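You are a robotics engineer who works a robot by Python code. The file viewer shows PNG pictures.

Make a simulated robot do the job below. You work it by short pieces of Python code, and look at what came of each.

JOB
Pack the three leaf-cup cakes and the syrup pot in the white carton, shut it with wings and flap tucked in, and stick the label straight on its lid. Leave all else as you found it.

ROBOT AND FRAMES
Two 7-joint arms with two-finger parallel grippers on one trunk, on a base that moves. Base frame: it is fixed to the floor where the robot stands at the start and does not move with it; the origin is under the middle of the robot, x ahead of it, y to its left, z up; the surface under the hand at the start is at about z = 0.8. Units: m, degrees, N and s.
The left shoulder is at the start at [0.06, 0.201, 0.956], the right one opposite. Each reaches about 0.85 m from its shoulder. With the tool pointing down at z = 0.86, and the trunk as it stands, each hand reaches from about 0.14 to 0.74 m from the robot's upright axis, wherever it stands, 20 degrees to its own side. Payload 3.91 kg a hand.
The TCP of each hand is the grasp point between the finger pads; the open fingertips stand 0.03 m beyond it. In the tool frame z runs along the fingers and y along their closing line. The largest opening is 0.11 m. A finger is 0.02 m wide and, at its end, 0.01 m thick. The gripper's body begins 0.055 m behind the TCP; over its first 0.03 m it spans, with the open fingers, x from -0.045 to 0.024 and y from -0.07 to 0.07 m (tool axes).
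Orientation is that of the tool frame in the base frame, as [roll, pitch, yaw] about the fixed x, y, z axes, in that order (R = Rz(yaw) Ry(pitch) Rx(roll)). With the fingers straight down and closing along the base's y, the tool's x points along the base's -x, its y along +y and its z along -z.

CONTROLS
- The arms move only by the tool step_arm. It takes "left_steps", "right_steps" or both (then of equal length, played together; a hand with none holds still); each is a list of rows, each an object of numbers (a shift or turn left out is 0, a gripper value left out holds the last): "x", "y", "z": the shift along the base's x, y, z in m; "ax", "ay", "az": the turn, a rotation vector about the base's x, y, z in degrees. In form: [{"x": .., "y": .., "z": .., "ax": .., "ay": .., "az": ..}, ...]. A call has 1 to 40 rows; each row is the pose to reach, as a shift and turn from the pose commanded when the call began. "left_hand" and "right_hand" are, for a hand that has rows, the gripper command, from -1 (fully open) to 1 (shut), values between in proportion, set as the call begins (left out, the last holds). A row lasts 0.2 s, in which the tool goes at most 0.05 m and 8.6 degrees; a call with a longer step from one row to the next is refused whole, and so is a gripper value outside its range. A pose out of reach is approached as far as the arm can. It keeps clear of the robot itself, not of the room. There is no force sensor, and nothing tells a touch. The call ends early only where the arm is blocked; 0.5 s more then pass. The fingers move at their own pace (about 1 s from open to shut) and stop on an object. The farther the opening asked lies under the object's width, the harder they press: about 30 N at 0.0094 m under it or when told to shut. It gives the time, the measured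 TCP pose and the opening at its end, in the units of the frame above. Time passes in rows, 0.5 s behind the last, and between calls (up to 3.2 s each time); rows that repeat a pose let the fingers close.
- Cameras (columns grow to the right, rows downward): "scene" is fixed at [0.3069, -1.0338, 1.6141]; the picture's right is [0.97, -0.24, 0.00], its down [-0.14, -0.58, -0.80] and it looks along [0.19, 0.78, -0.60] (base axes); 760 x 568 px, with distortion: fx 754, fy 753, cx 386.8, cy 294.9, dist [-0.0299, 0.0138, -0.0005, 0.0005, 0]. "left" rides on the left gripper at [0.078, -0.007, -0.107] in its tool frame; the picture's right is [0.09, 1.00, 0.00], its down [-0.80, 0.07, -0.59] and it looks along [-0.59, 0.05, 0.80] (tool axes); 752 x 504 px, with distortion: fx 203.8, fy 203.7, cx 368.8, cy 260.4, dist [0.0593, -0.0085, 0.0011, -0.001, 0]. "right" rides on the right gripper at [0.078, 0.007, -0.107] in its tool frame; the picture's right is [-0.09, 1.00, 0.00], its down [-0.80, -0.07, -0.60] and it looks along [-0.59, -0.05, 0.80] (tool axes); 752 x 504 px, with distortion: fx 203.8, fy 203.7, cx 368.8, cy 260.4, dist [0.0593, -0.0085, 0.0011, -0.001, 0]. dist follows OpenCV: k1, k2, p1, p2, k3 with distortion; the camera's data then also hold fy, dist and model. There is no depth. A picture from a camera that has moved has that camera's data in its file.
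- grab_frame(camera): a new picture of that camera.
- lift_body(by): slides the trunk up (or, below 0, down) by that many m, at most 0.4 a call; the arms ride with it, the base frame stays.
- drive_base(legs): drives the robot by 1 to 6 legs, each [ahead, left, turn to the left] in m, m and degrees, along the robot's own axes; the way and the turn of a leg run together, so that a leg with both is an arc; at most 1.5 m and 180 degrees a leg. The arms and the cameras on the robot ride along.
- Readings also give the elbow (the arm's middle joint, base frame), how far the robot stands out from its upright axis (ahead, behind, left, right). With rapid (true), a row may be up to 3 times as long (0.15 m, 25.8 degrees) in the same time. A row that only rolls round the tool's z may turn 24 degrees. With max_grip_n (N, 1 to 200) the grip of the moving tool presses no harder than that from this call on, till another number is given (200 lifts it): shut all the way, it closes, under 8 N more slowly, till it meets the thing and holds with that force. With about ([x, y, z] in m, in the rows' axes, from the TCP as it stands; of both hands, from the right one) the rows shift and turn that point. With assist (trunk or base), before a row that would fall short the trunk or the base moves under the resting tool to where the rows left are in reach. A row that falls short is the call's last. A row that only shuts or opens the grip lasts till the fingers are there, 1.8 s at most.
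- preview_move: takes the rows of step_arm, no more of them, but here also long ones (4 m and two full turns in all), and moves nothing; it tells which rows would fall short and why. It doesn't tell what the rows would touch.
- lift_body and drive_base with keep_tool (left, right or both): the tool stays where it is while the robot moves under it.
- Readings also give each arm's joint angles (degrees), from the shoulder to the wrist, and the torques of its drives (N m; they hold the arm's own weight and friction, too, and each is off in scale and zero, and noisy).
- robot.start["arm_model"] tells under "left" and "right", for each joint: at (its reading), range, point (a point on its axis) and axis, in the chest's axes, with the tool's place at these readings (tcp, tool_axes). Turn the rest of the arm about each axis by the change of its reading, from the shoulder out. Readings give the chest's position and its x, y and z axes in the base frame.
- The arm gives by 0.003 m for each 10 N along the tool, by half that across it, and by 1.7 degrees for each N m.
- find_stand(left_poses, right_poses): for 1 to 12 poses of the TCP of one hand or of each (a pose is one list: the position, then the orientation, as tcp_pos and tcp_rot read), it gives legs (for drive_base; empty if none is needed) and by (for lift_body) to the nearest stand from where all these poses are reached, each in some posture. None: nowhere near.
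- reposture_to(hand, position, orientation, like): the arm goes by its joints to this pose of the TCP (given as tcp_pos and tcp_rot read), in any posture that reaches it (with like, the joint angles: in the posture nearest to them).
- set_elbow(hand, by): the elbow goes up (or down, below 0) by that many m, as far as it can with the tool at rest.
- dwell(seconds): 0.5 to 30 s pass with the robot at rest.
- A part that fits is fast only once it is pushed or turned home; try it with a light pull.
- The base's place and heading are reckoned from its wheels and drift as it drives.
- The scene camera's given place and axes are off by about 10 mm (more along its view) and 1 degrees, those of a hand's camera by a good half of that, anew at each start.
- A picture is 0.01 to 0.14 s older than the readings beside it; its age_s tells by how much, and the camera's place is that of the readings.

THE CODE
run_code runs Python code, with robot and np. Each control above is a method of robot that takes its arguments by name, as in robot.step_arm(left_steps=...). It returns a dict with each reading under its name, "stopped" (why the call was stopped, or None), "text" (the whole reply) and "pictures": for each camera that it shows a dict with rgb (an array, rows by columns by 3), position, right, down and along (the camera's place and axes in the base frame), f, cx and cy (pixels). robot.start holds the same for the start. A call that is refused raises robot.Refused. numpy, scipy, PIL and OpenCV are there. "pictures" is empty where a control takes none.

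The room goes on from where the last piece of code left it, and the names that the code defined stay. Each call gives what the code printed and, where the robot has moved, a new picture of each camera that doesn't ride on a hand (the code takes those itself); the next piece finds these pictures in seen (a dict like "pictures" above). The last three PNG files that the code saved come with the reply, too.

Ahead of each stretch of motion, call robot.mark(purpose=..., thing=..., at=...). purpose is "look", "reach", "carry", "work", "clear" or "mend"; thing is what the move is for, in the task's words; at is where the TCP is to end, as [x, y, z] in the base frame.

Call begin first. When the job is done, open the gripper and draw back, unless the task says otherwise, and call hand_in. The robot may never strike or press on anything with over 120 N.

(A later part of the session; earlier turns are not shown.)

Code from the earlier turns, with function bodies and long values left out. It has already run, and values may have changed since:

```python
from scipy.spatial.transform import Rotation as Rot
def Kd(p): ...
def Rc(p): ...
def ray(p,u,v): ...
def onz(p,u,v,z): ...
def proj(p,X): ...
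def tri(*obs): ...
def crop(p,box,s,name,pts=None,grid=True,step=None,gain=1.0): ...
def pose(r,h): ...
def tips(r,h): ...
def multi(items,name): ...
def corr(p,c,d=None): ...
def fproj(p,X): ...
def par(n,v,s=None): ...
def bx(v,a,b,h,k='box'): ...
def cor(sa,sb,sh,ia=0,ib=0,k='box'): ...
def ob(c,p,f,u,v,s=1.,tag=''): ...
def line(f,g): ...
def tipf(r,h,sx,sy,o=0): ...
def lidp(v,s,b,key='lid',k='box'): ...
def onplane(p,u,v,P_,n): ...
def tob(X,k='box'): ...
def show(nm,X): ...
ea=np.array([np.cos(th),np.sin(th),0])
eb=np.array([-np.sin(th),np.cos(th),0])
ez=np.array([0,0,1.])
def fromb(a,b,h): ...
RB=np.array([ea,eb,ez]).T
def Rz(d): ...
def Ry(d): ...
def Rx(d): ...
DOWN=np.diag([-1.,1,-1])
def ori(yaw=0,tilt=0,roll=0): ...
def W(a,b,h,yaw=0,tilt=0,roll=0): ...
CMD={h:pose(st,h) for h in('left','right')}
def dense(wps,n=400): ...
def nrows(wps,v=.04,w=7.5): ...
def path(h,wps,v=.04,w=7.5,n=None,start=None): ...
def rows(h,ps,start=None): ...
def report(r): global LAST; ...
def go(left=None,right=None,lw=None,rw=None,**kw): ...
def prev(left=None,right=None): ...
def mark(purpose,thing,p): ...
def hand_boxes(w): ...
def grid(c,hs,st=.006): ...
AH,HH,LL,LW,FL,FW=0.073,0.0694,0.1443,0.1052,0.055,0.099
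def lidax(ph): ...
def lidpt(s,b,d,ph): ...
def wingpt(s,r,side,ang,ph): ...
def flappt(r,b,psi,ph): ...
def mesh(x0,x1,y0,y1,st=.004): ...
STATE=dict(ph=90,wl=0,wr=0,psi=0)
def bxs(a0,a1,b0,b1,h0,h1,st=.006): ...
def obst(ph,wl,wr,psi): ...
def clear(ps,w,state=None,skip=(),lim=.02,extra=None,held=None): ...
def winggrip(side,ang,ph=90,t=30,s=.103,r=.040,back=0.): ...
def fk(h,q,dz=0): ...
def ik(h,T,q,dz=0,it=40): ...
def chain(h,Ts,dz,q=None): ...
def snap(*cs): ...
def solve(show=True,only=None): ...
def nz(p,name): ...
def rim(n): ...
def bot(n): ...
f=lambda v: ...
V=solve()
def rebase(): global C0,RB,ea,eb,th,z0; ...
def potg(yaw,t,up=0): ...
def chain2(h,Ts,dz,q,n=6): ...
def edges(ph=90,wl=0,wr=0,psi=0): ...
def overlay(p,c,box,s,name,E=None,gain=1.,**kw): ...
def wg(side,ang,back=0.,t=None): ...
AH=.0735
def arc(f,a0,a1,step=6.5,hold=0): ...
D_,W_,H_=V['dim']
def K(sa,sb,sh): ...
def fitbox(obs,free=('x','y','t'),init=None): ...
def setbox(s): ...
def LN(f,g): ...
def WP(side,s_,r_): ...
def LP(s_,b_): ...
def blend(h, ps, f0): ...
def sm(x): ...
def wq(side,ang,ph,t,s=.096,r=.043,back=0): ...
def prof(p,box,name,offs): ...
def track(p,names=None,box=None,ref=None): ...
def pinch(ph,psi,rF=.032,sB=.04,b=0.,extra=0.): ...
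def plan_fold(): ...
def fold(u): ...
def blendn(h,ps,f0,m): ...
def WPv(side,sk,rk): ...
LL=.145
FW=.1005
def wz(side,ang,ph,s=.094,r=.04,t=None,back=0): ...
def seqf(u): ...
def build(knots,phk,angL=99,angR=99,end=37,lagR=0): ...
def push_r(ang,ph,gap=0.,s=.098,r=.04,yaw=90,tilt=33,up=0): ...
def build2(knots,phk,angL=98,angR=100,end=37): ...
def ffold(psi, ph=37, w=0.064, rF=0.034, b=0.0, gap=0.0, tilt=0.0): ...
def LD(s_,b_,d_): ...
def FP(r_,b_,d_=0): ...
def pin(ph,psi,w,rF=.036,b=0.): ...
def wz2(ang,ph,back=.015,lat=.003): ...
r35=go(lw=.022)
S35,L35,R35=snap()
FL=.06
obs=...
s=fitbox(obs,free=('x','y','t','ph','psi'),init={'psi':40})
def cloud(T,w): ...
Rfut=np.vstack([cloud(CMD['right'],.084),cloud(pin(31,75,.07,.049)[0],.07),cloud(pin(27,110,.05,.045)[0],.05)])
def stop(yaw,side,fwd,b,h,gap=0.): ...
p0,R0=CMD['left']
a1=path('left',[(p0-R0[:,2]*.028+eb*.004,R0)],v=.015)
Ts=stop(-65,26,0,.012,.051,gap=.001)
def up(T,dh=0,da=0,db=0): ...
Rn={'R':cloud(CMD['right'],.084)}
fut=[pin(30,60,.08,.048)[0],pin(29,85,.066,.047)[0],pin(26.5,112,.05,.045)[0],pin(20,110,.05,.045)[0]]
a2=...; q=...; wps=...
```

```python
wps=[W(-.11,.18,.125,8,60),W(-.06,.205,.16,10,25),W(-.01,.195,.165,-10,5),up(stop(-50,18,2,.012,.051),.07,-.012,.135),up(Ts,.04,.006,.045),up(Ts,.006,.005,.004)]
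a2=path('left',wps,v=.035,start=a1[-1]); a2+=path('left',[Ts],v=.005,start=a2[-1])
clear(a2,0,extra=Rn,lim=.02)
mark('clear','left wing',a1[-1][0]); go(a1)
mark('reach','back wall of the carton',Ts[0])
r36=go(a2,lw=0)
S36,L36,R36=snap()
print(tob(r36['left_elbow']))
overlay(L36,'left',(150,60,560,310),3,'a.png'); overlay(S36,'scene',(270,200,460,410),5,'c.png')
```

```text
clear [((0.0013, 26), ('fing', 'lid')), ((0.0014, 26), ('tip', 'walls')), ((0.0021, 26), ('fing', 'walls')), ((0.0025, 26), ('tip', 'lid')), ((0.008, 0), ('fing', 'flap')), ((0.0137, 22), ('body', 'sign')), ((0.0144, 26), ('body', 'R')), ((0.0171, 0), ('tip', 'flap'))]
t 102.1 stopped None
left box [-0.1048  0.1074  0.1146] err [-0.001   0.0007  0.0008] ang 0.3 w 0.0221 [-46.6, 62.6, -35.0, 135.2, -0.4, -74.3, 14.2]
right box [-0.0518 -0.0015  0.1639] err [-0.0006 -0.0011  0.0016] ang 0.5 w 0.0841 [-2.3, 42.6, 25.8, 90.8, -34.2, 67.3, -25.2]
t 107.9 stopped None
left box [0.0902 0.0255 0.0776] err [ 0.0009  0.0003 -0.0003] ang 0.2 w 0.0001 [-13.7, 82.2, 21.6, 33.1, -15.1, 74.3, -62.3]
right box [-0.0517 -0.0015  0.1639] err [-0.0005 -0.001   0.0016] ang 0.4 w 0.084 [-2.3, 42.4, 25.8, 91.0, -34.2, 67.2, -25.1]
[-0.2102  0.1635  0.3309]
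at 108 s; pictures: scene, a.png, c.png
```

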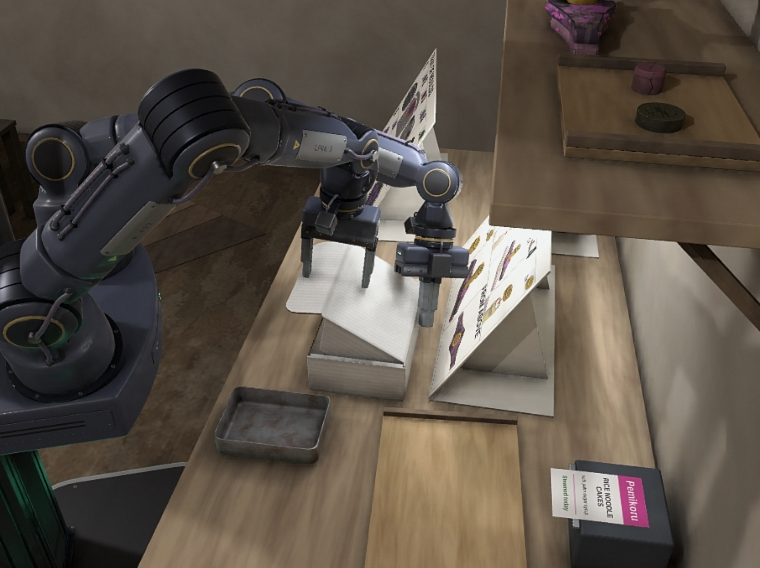

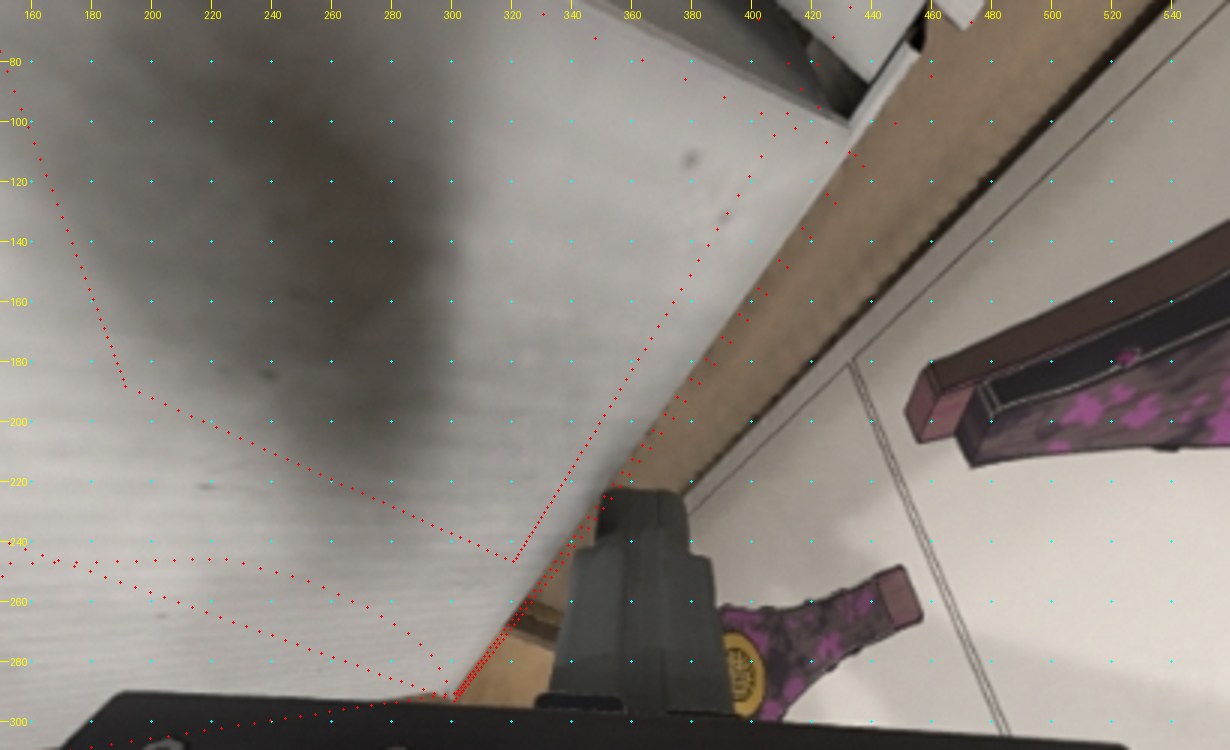

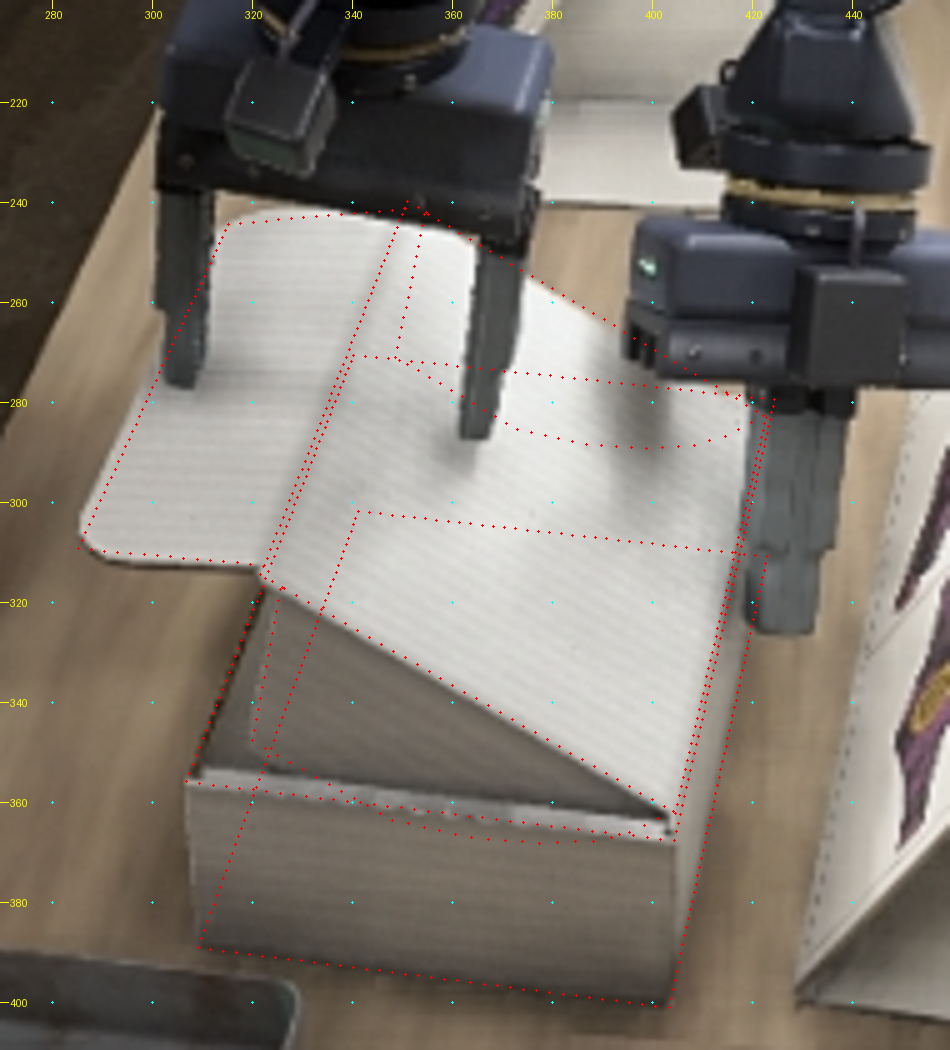

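```python
def tipF(T,w,sgn=1): return tob(T[0]+T[1]@np.array([0,sgn*w/2,.03]))
def flapco(F,ph):
    es,ed=lidax(ph); d=F-lidpt(LL,0,0,ph); x,y=d@es,d@ed; r=np.hypot(x,y); return r,np.degrees(np.arctan2(y,x)+np.arcsin(.0015/r))
def gapB(B,ph):
    es,ed=lidax(ph); d=B-np.array([AH,0,HH]); return d@es,-(d@ed)-.0015
Tm=pose(r36,'right'); print(tipF(Tm,.084),flapco(tipF(Tm,.084),30.3),gapB(tipF(Tm,.084,-1),30.3),flapco(tipF(CMD['right'],.084),30.3))
def pin2(ph,psi,w,rF,gB=0.):
    T,sB=pin(ph,psi,w,rF); F=T[0]+T[1]@np.array([0,w/2,.03]); ang=np.degrees(gB/w)
    Rm=Rot.from_rotvec(eb*np.radians(-ang*1.15)).as_matrix()@T[1]
    return F-Rm@np.array([0,w/2,.03]),Rm
T=pin2(31,80,.084,.047,.004); print(gapB(tipF(T,.084,-1),31),flapco(tipF(T,.084),31),(RB.T@T[1])[:,2])
rF=flapco(tipF(CMD['right'],.084),30.3)[0]; ps0=flapco(tipF(CMD['right'],.084),30.3)[1]
pss=arc(lambda x:x,ps0,80,step=5,hold=1)
ff=[pin2(np.interp(x,[ps0,65],[30.3,31]),x,.084,rF,np.interp(x,[ps0,80],[.008,.005])) for x in pss]
ff=blendn('right',ff,ff[0],4)
lp=path('left',[up(Ts,0,-.0035)],n=2)
prev(lp,ff)
mark('work','flap of the carton',ff[-1][0])
r37=go(lp,ff)
STATE.update(psi=77,ph=30.5)
S37,L37,R37=snap()
print(r37['left_joint torques'],r37['right_joint torques'])
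overlay(S37,'scene',(270,220,460,410),6,'c.png'); overlay(R37,'right',(200,60,540,310),3,'b.png')
```

```text
[-0.0965 -0.0024  0.1384] (np.float64(0.04502472533165023), np.float64(37.473558304640065)) (np.float64(0.10514374787189613), np.float64(0.007004685694834013)) (np.float64(0.044550624510275125), np.float64(40.08768426974994))
(np.float64(0.08808104752680393), np.float64(0.0037198207794153586)) (np.float64(0.04702393007831557), np.float64(79.99999999986798)) [ 0.1148  0.     -0.9934]
every row is in reach
t 110.3 stopped None
left box [0.0855 0.0255 0.0772] err [-0.0003  0.0004 -0.0007] ang 0.3 w 0.0001 [-13.3, 81.0, 21.5, 35.6, -15.2, 72.9, -62.0]
right box [-0.043  -0.0009  0.1455] err [-0.0009 -0.0009  0.0003] ang 0.4 w 0.0841 [-6.6, 41.0, 21.0, 97.3, -43.8, 57.4, -15.8]
[-6.43, -19.37, 5.48, -2.71, 0.67, 0.8, -0.07] [-4.32, -10.71, 2.15, -5.73, -0.55, -0.08, 0.06]
at 110 s; pictures: scene, c.png, b.png
```

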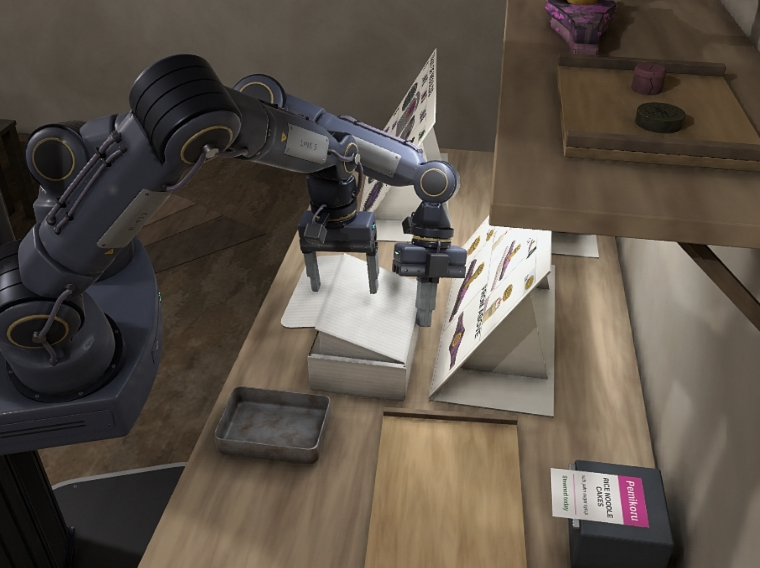

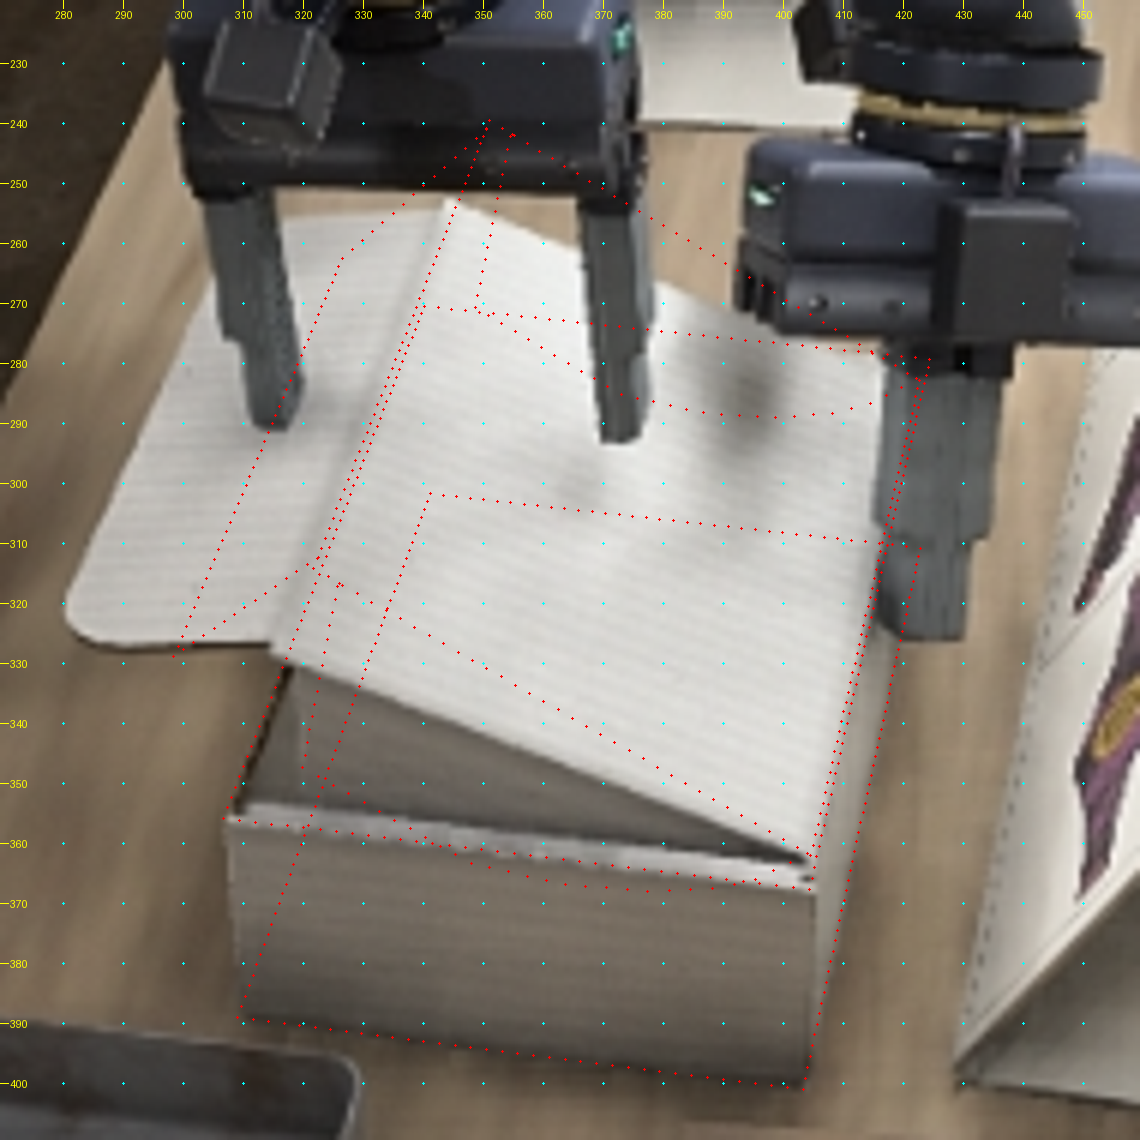

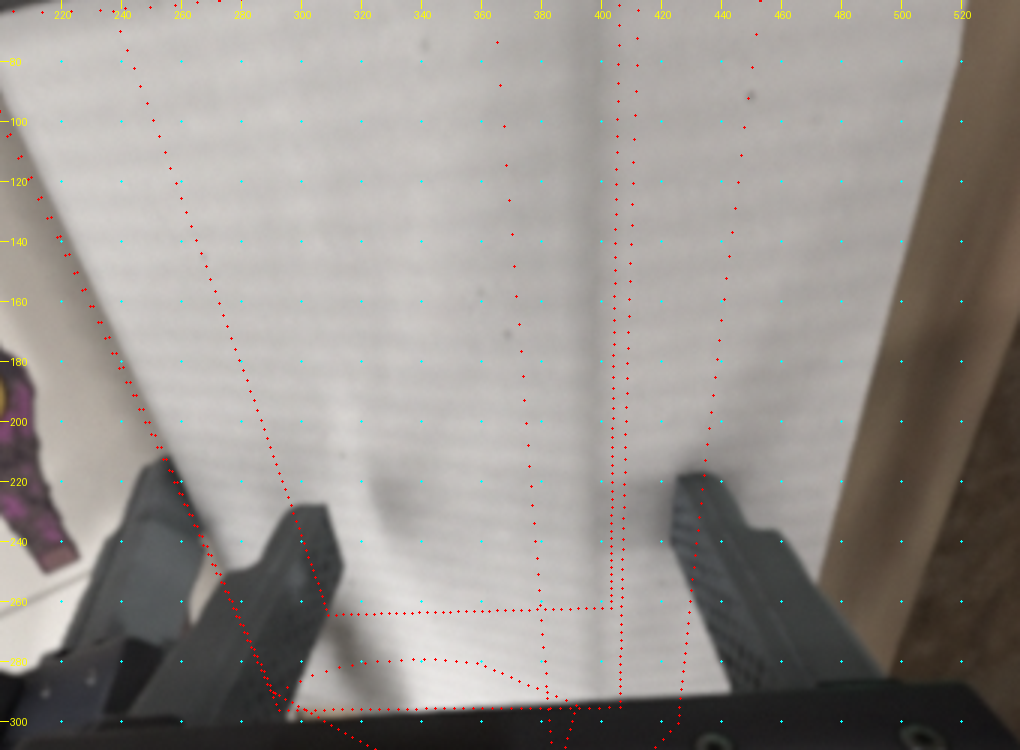

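```python
import inspect
S,Lp,Rp=snap()
crop(S,(220,200,480,440),4,'s38.png')
crop(Lp,(0,0,752,504),2,'l38.png')
crop(Rp,(0,0,752,504),2,'r38.png')
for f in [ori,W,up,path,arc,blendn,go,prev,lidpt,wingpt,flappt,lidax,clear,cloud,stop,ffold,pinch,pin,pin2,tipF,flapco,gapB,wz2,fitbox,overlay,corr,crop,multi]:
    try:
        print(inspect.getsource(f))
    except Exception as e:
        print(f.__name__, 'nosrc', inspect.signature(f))
print(STATE,V)
```

```text
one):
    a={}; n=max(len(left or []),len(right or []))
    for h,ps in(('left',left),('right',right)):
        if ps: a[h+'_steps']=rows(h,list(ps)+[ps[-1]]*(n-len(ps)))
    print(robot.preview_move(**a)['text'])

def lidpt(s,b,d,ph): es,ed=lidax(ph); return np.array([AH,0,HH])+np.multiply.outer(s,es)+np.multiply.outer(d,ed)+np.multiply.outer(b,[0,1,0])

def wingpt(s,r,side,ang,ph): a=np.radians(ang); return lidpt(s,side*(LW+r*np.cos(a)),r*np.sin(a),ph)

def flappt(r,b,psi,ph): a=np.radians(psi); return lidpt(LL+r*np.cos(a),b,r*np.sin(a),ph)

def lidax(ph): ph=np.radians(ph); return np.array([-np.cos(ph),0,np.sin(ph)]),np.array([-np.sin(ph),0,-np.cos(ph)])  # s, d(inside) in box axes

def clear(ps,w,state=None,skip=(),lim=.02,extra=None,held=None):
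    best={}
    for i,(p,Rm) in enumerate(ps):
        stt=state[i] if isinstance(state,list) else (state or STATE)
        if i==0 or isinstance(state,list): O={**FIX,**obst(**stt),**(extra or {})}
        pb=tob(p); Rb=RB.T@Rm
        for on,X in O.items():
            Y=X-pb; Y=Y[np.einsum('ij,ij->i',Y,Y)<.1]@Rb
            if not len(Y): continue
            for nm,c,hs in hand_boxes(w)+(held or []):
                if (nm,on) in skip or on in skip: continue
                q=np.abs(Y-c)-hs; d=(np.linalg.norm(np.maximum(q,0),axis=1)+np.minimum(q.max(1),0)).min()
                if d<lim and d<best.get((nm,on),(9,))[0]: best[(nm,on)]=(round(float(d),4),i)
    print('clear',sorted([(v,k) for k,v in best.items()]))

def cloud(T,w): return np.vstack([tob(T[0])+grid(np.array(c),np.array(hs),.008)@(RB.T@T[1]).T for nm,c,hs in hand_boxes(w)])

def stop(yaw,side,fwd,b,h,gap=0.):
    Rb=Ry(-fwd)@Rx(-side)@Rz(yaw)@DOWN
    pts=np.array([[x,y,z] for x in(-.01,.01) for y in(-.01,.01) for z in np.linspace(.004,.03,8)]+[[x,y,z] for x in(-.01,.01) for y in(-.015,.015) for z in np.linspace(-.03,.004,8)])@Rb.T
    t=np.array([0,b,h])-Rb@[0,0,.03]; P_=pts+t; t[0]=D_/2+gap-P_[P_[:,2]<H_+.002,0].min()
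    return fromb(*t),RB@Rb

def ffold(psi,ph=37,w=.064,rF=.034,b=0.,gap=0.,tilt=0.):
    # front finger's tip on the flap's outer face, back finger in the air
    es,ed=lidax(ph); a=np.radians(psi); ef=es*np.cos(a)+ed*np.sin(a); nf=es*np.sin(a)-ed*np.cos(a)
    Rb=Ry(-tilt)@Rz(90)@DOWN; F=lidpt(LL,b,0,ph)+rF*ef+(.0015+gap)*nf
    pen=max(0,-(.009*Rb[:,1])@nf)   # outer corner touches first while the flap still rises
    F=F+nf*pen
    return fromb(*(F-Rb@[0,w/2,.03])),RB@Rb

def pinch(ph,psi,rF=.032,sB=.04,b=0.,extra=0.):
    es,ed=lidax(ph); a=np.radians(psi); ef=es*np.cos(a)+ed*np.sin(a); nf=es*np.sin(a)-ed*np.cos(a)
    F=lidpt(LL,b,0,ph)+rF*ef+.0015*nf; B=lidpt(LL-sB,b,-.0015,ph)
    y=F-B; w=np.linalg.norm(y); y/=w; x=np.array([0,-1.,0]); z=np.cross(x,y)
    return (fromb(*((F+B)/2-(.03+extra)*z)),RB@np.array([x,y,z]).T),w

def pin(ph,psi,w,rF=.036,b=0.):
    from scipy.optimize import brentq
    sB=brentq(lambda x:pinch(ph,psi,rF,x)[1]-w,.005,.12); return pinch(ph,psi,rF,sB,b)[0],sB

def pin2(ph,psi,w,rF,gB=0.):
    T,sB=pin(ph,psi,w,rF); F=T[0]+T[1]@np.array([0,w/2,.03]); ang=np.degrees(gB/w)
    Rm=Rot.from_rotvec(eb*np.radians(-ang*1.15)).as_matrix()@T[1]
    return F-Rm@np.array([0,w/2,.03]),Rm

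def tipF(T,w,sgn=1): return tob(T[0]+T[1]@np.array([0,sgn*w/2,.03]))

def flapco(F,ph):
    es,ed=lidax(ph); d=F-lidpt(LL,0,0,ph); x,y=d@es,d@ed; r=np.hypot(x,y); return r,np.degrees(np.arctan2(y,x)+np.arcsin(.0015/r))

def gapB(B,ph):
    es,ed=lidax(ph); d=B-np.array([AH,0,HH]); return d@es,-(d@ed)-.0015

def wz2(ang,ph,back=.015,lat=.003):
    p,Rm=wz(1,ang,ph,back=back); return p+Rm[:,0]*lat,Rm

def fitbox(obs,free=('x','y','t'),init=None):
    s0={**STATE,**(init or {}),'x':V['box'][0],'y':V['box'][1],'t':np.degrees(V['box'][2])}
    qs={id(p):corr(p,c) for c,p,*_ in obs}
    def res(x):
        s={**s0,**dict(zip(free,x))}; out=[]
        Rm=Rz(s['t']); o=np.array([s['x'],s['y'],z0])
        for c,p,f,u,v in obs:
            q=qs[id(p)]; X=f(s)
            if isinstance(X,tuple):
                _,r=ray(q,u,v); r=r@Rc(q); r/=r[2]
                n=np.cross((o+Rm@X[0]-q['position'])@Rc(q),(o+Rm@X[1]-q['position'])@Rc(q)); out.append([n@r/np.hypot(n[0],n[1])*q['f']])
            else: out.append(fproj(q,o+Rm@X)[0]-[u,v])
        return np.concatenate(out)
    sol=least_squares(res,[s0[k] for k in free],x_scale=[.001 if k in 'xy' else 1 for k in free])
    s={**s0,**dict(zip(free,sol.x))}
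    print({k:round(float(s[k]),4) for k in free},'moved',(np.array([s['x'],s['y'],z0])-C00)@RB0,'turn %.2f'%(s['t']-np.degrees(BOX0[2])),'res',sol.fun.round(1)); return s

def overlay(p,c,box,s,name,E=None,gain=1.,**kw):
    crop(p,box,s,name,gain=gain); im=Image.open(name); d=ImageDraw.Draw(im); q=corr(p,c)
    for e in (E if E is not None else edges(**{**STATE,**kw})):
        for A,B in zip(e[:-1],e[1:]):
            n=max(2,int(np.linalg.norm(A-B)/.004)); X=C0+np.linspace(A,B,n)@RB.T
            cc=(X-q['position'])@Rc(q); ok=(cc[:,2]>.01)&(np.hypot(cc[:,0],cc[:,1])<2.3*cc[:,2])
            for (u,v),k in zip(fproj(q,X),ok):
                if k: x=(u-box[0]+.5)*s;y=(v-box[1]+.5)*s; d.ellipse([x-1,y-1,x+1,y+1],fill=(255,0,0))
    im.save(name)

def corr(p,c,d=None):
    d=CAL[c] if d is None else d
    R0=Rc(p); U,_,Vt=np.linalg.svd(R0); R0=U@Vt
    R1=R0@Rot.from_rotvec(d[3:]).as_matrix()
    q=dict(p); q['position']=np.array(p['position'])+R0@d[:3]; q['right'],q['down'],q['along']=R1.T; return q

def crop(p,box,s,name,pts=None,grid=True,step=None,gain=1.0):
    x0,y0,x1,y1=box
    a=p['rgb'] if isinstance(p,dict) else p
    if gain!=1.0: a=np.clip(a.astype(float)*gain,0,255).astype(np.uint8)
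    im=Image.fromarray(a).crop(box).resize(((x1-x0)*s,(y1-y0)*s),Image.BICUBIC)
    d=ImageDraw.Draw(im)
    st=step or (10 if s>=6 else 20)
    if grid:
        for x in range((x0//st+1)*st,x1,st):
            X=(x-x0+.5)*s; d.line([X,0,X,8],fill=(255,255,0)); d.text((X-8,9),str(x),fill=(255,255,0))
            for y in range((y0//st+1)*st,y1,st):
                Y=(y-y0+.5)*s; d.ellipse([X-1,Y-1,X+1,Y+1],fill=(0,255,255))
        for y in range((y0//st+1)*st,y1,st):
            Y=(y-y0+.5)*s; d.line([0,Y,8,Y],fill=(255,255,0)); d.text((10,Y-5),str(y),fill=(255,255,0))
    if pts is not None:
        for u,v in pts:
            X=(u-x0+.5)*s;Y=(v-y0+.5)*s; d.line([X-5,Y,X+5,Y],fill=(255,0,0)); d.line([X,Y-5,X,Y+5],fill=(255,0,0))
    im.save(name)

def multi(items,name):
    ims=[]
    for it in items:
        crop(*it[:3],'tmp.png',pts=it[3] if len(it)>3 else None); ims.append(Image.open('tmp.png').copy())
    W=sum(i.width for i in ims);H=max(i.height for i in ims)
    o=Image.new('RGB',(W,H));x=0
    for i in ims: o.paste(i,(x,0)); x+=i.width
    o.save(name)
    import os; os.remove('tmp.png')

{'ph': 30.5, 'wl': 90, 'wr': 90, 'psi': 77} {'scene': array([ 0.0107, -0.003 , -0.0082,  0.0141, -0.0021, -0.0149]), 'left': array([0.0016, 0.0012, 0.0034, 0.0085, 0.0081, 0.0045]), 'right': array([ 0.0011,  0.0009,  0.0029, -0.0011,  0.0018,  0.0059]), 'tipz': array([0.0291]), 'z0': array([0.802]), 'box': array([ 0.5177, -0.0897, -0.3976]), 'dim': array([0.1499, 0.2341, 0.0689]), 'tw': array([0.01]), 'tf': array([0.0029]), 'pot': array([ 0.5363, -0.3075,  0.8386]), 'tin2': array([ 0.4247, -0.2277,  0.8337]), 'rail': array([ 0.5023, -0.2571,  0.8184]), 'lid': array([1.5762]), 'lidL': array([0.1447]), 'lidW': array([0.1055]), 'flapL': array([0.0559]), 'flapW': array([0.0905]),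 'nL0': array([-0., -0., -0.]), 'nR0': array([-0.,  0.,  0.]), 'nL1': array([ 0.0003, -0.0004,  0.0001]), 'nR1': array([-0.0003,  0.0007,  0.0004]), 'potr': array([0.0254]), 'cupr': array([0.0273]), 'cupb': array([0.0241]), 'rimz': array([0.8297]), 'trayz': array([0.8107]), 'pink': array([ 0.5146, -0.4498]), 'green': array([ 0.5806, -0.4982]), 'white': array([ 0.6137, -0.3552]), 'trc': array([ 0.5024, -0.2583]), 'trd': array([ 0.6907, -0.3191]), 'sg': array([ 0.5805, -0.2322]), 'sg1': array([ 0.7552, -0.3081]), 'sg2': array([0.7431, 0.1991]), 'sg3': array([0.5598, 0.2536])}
at 110 s; pictures: s38.png, l38.png, r38.png
```

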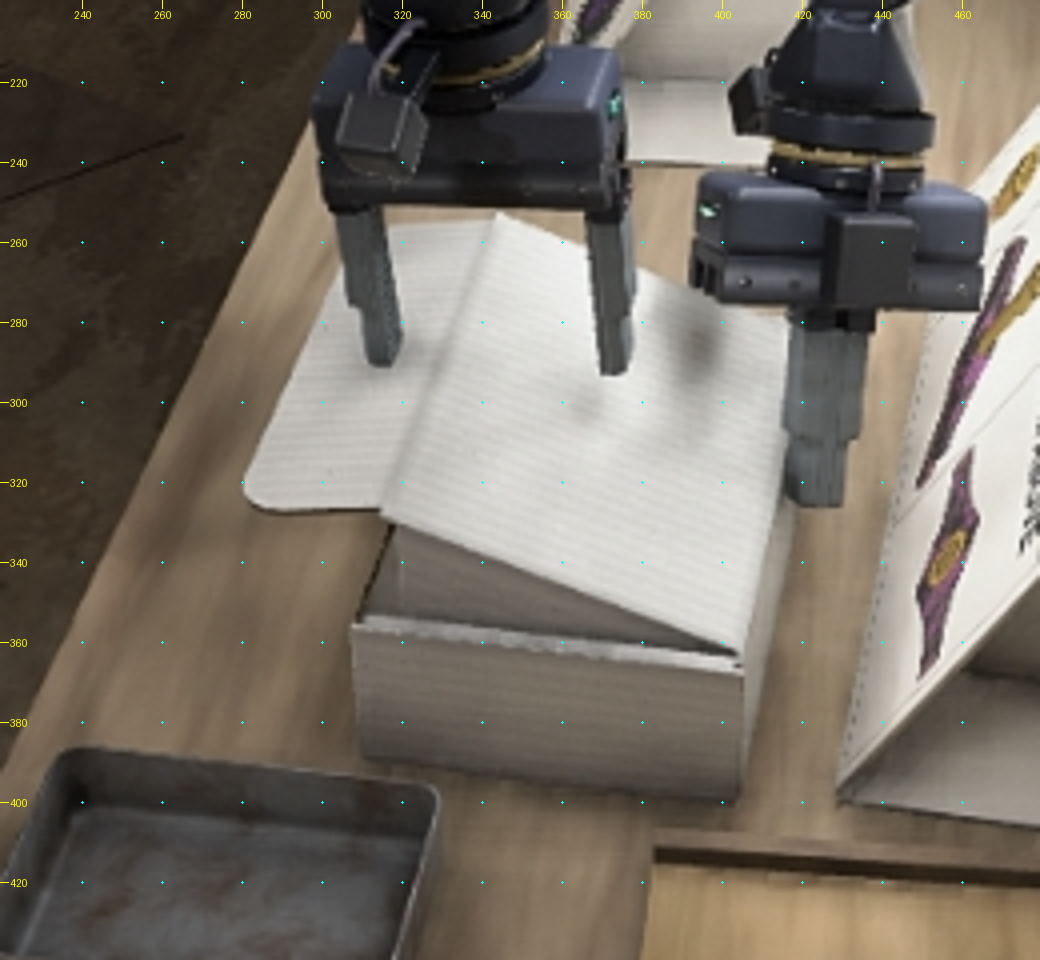

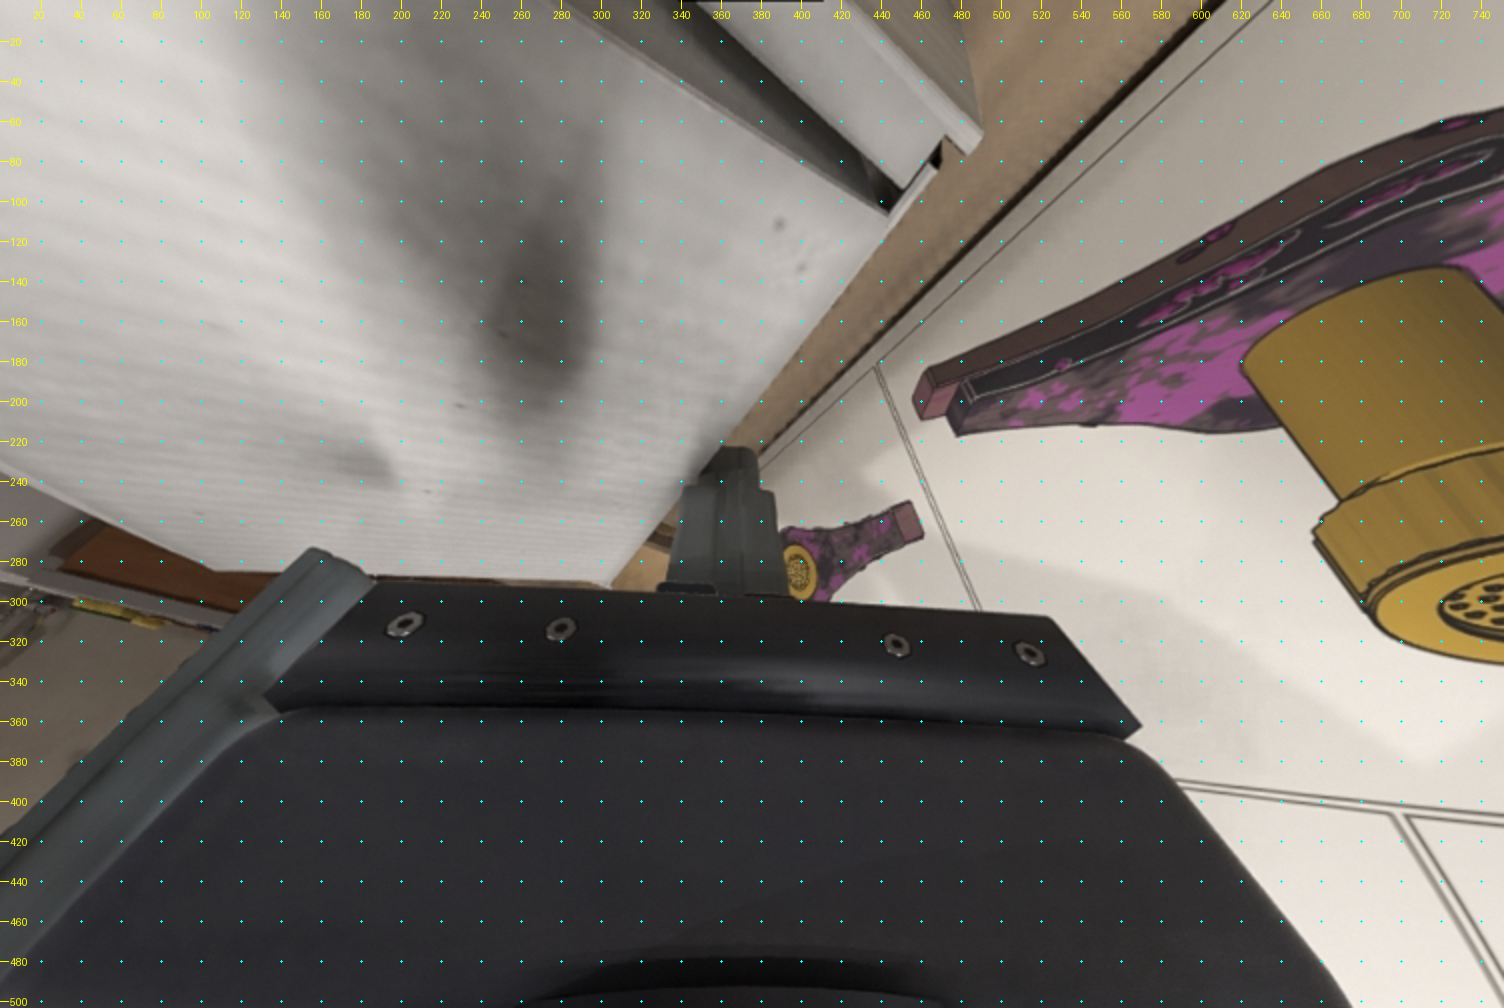

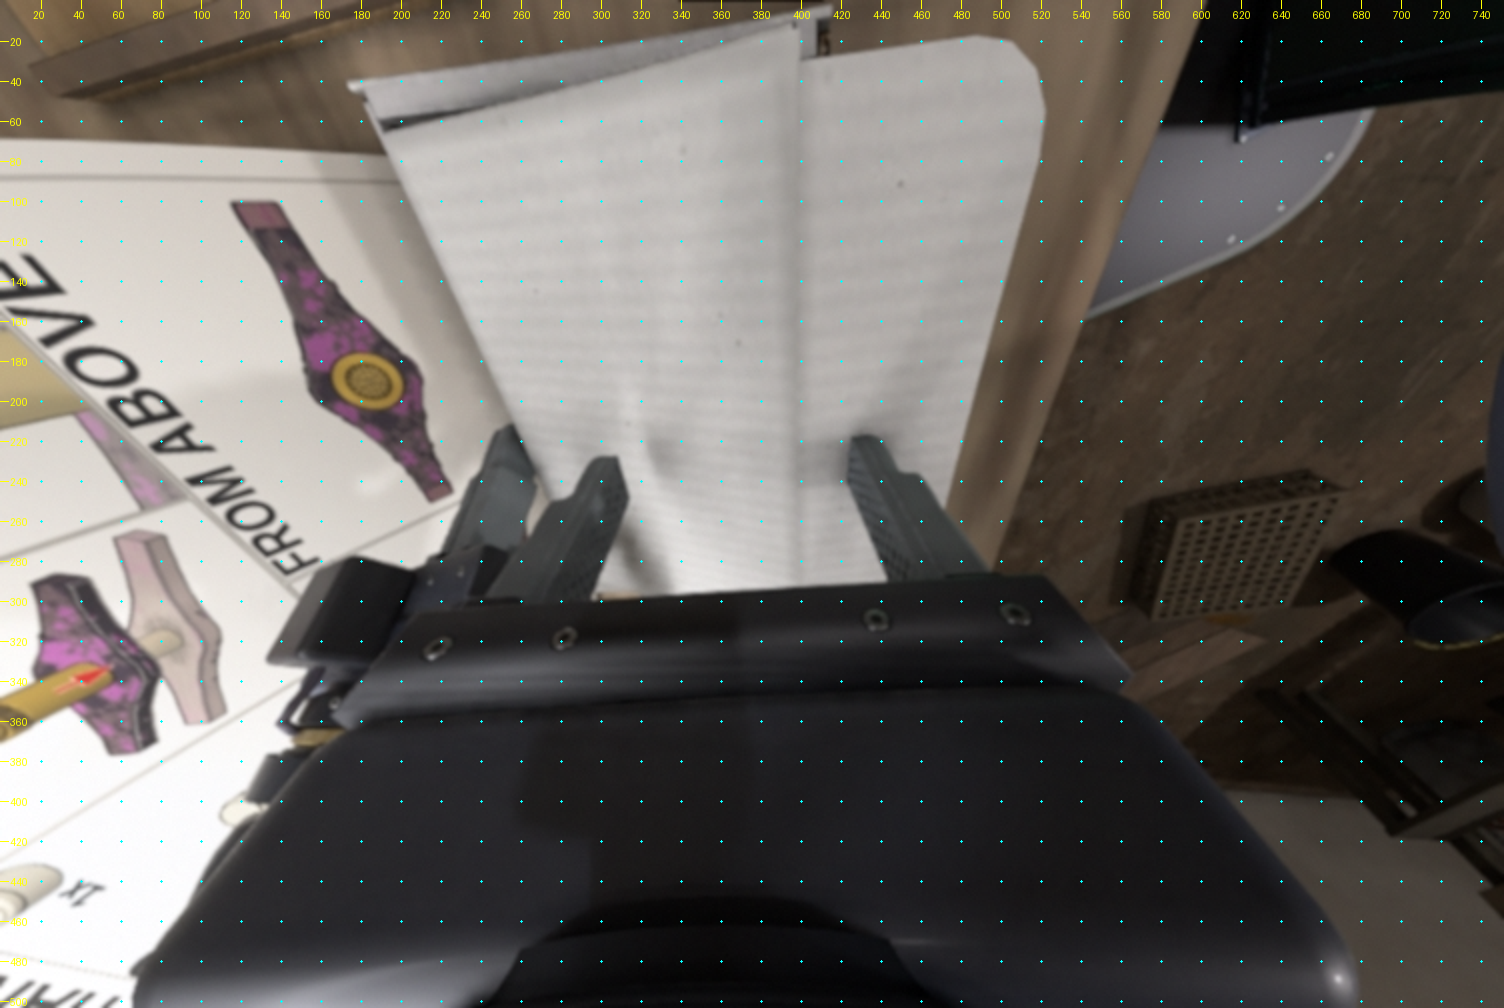

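```python
import time
multi([(S,(270,240,360,365),8),(Rp,(380,0,540,120),4)],'m38.png')
```

```text
at 110 s; pictures: m38.png
```

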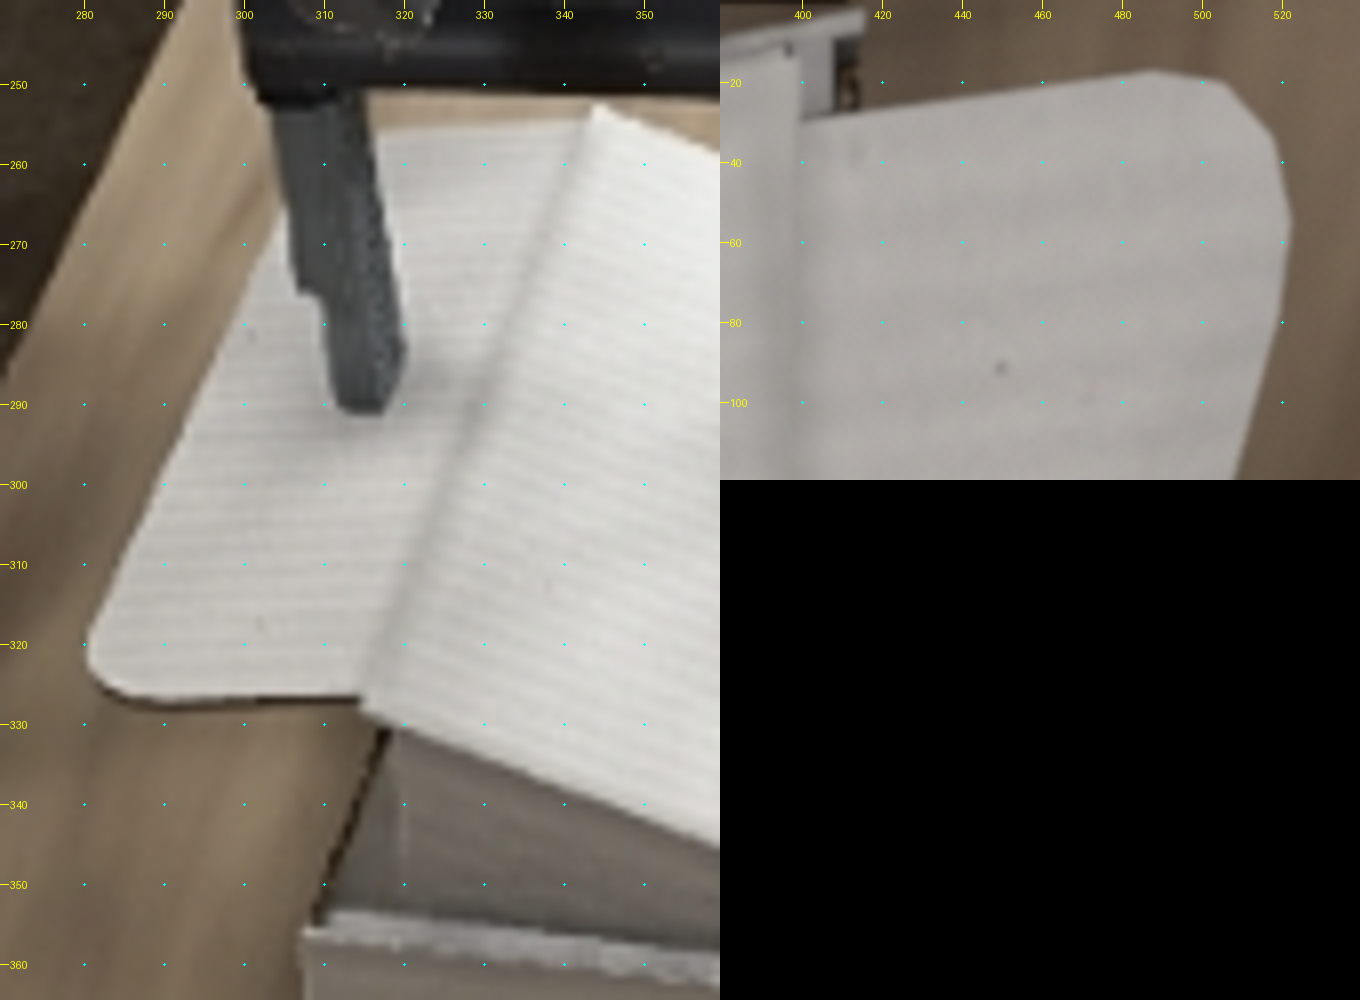

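```python
tipL=LN(FP('fl',-FW),FP('fl',FW))
obs=[('scene',S,LD(LL,-LW,-.0015),314.4,327.8),('scene',S,LD(LL,LW,-.0015),343.8,252.5),
('scene',S,tipL,281,317),('scene',S,tipL,304,267),('scene',S,tipL,292,293),
('scene',S,LN(FP(0,-FW),FP(.06,-FW)),292,326.8),('scene',S,LN(FP(0,FW),FP(.06,FW)),318,255.6),
('right',Rp,tipL,519,80),('right',Rp,tipL,508,119),('right',Rp,tipL,473,250),
('right',Rp,LN(FP(0,-FW),FP(.06,-FW)),480,18),('right',Rp,LN(FP(0,-FW),FP(.06,-FW)),402,29.5),
('scene',S,K(-1,-1,1),307,356),('scene',S,K(1,-1,1),405,368),('scene',S,K(1,-1,0),403.5,400.5)]
s=fitbox(obs,free=('ph','psi','fl'),init=dict(ph=20,psi=30,fl=.06))
s2=fitbox(obs,free=('ph','psi','fl','x','y','t'),init=dict(ph=20,psi=30,fl=.06))
Tr=pose(LAST,'right'); wr_=LAST['right_grip_width']
F=tipF(Tr,wr_,1);B=tipF(Tr,wr_,-1); print(F,B,wr_)
for ph in (s['ph'],s2['ph']): print(ph,flapco(F,ph),gapB(B,ph))
overlay(S,'scene',(260,230,440,410),5,'o1.png',ph=s['ph'],psi=s['psi'])
overlay(Rp,'right',(150,0,600,320),3,'o2.png',ph=s['ph'],psi=s['psi'])
print(LAST['right_joint torques'] if 'right_joint torques' in LAST else LAST.keys())
```

```text
{'ph': 16.6014, 'psi': 25.4127, 'fl': 0.0614} moved [ 0.0055 -0.0121  0.    ] turn -1.26 res [-0.7  1.7 -0.1  1.6 -0.1 -0.2 -0.2  1.7  1.4  0.1  0.2 -0.1  3.   3.
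 -0.2 -0.1 -0.6 -0.3 -0.2  0.5]
{'ph': 17.4966, 'psi': 26.3994, 'fl': 0.0613, 'x': 0.5183, 'y': -0.0884, 't': -22.7249} moved [ 0.0055 -0.0107  0.    ] turn -1.21 res [ 0.   0.1  0.4  0.1 -0.1 -0.2 -0.1  0.1  0.   0.   0.1 -0.   0.1  0.1
  0.1 -0.7 -0.3 -0.9  0.1 -0.1]
[-0.0823 -0.0008  0.112 ] [ 0.0015 -0.0009  0.1193] 0.0841
16.601378840369918 (np.float64(0.016890935807885466), np.float64(17.723260089757083)) (np.float64(0.08328886761188034), np.float64(0.02576834251735732))
17.496618766472917 (np.float64(0.017542870352458214), np.float64(25.655473093320268)) (np.float64(0.08370474823208437), np.float64(0.024463688010693253))
[-4.32, -10.71, 2.15, -5.73, -0.55, -0.08, 0.06]
at 110 s; pictures: o1.png, o2.png
```

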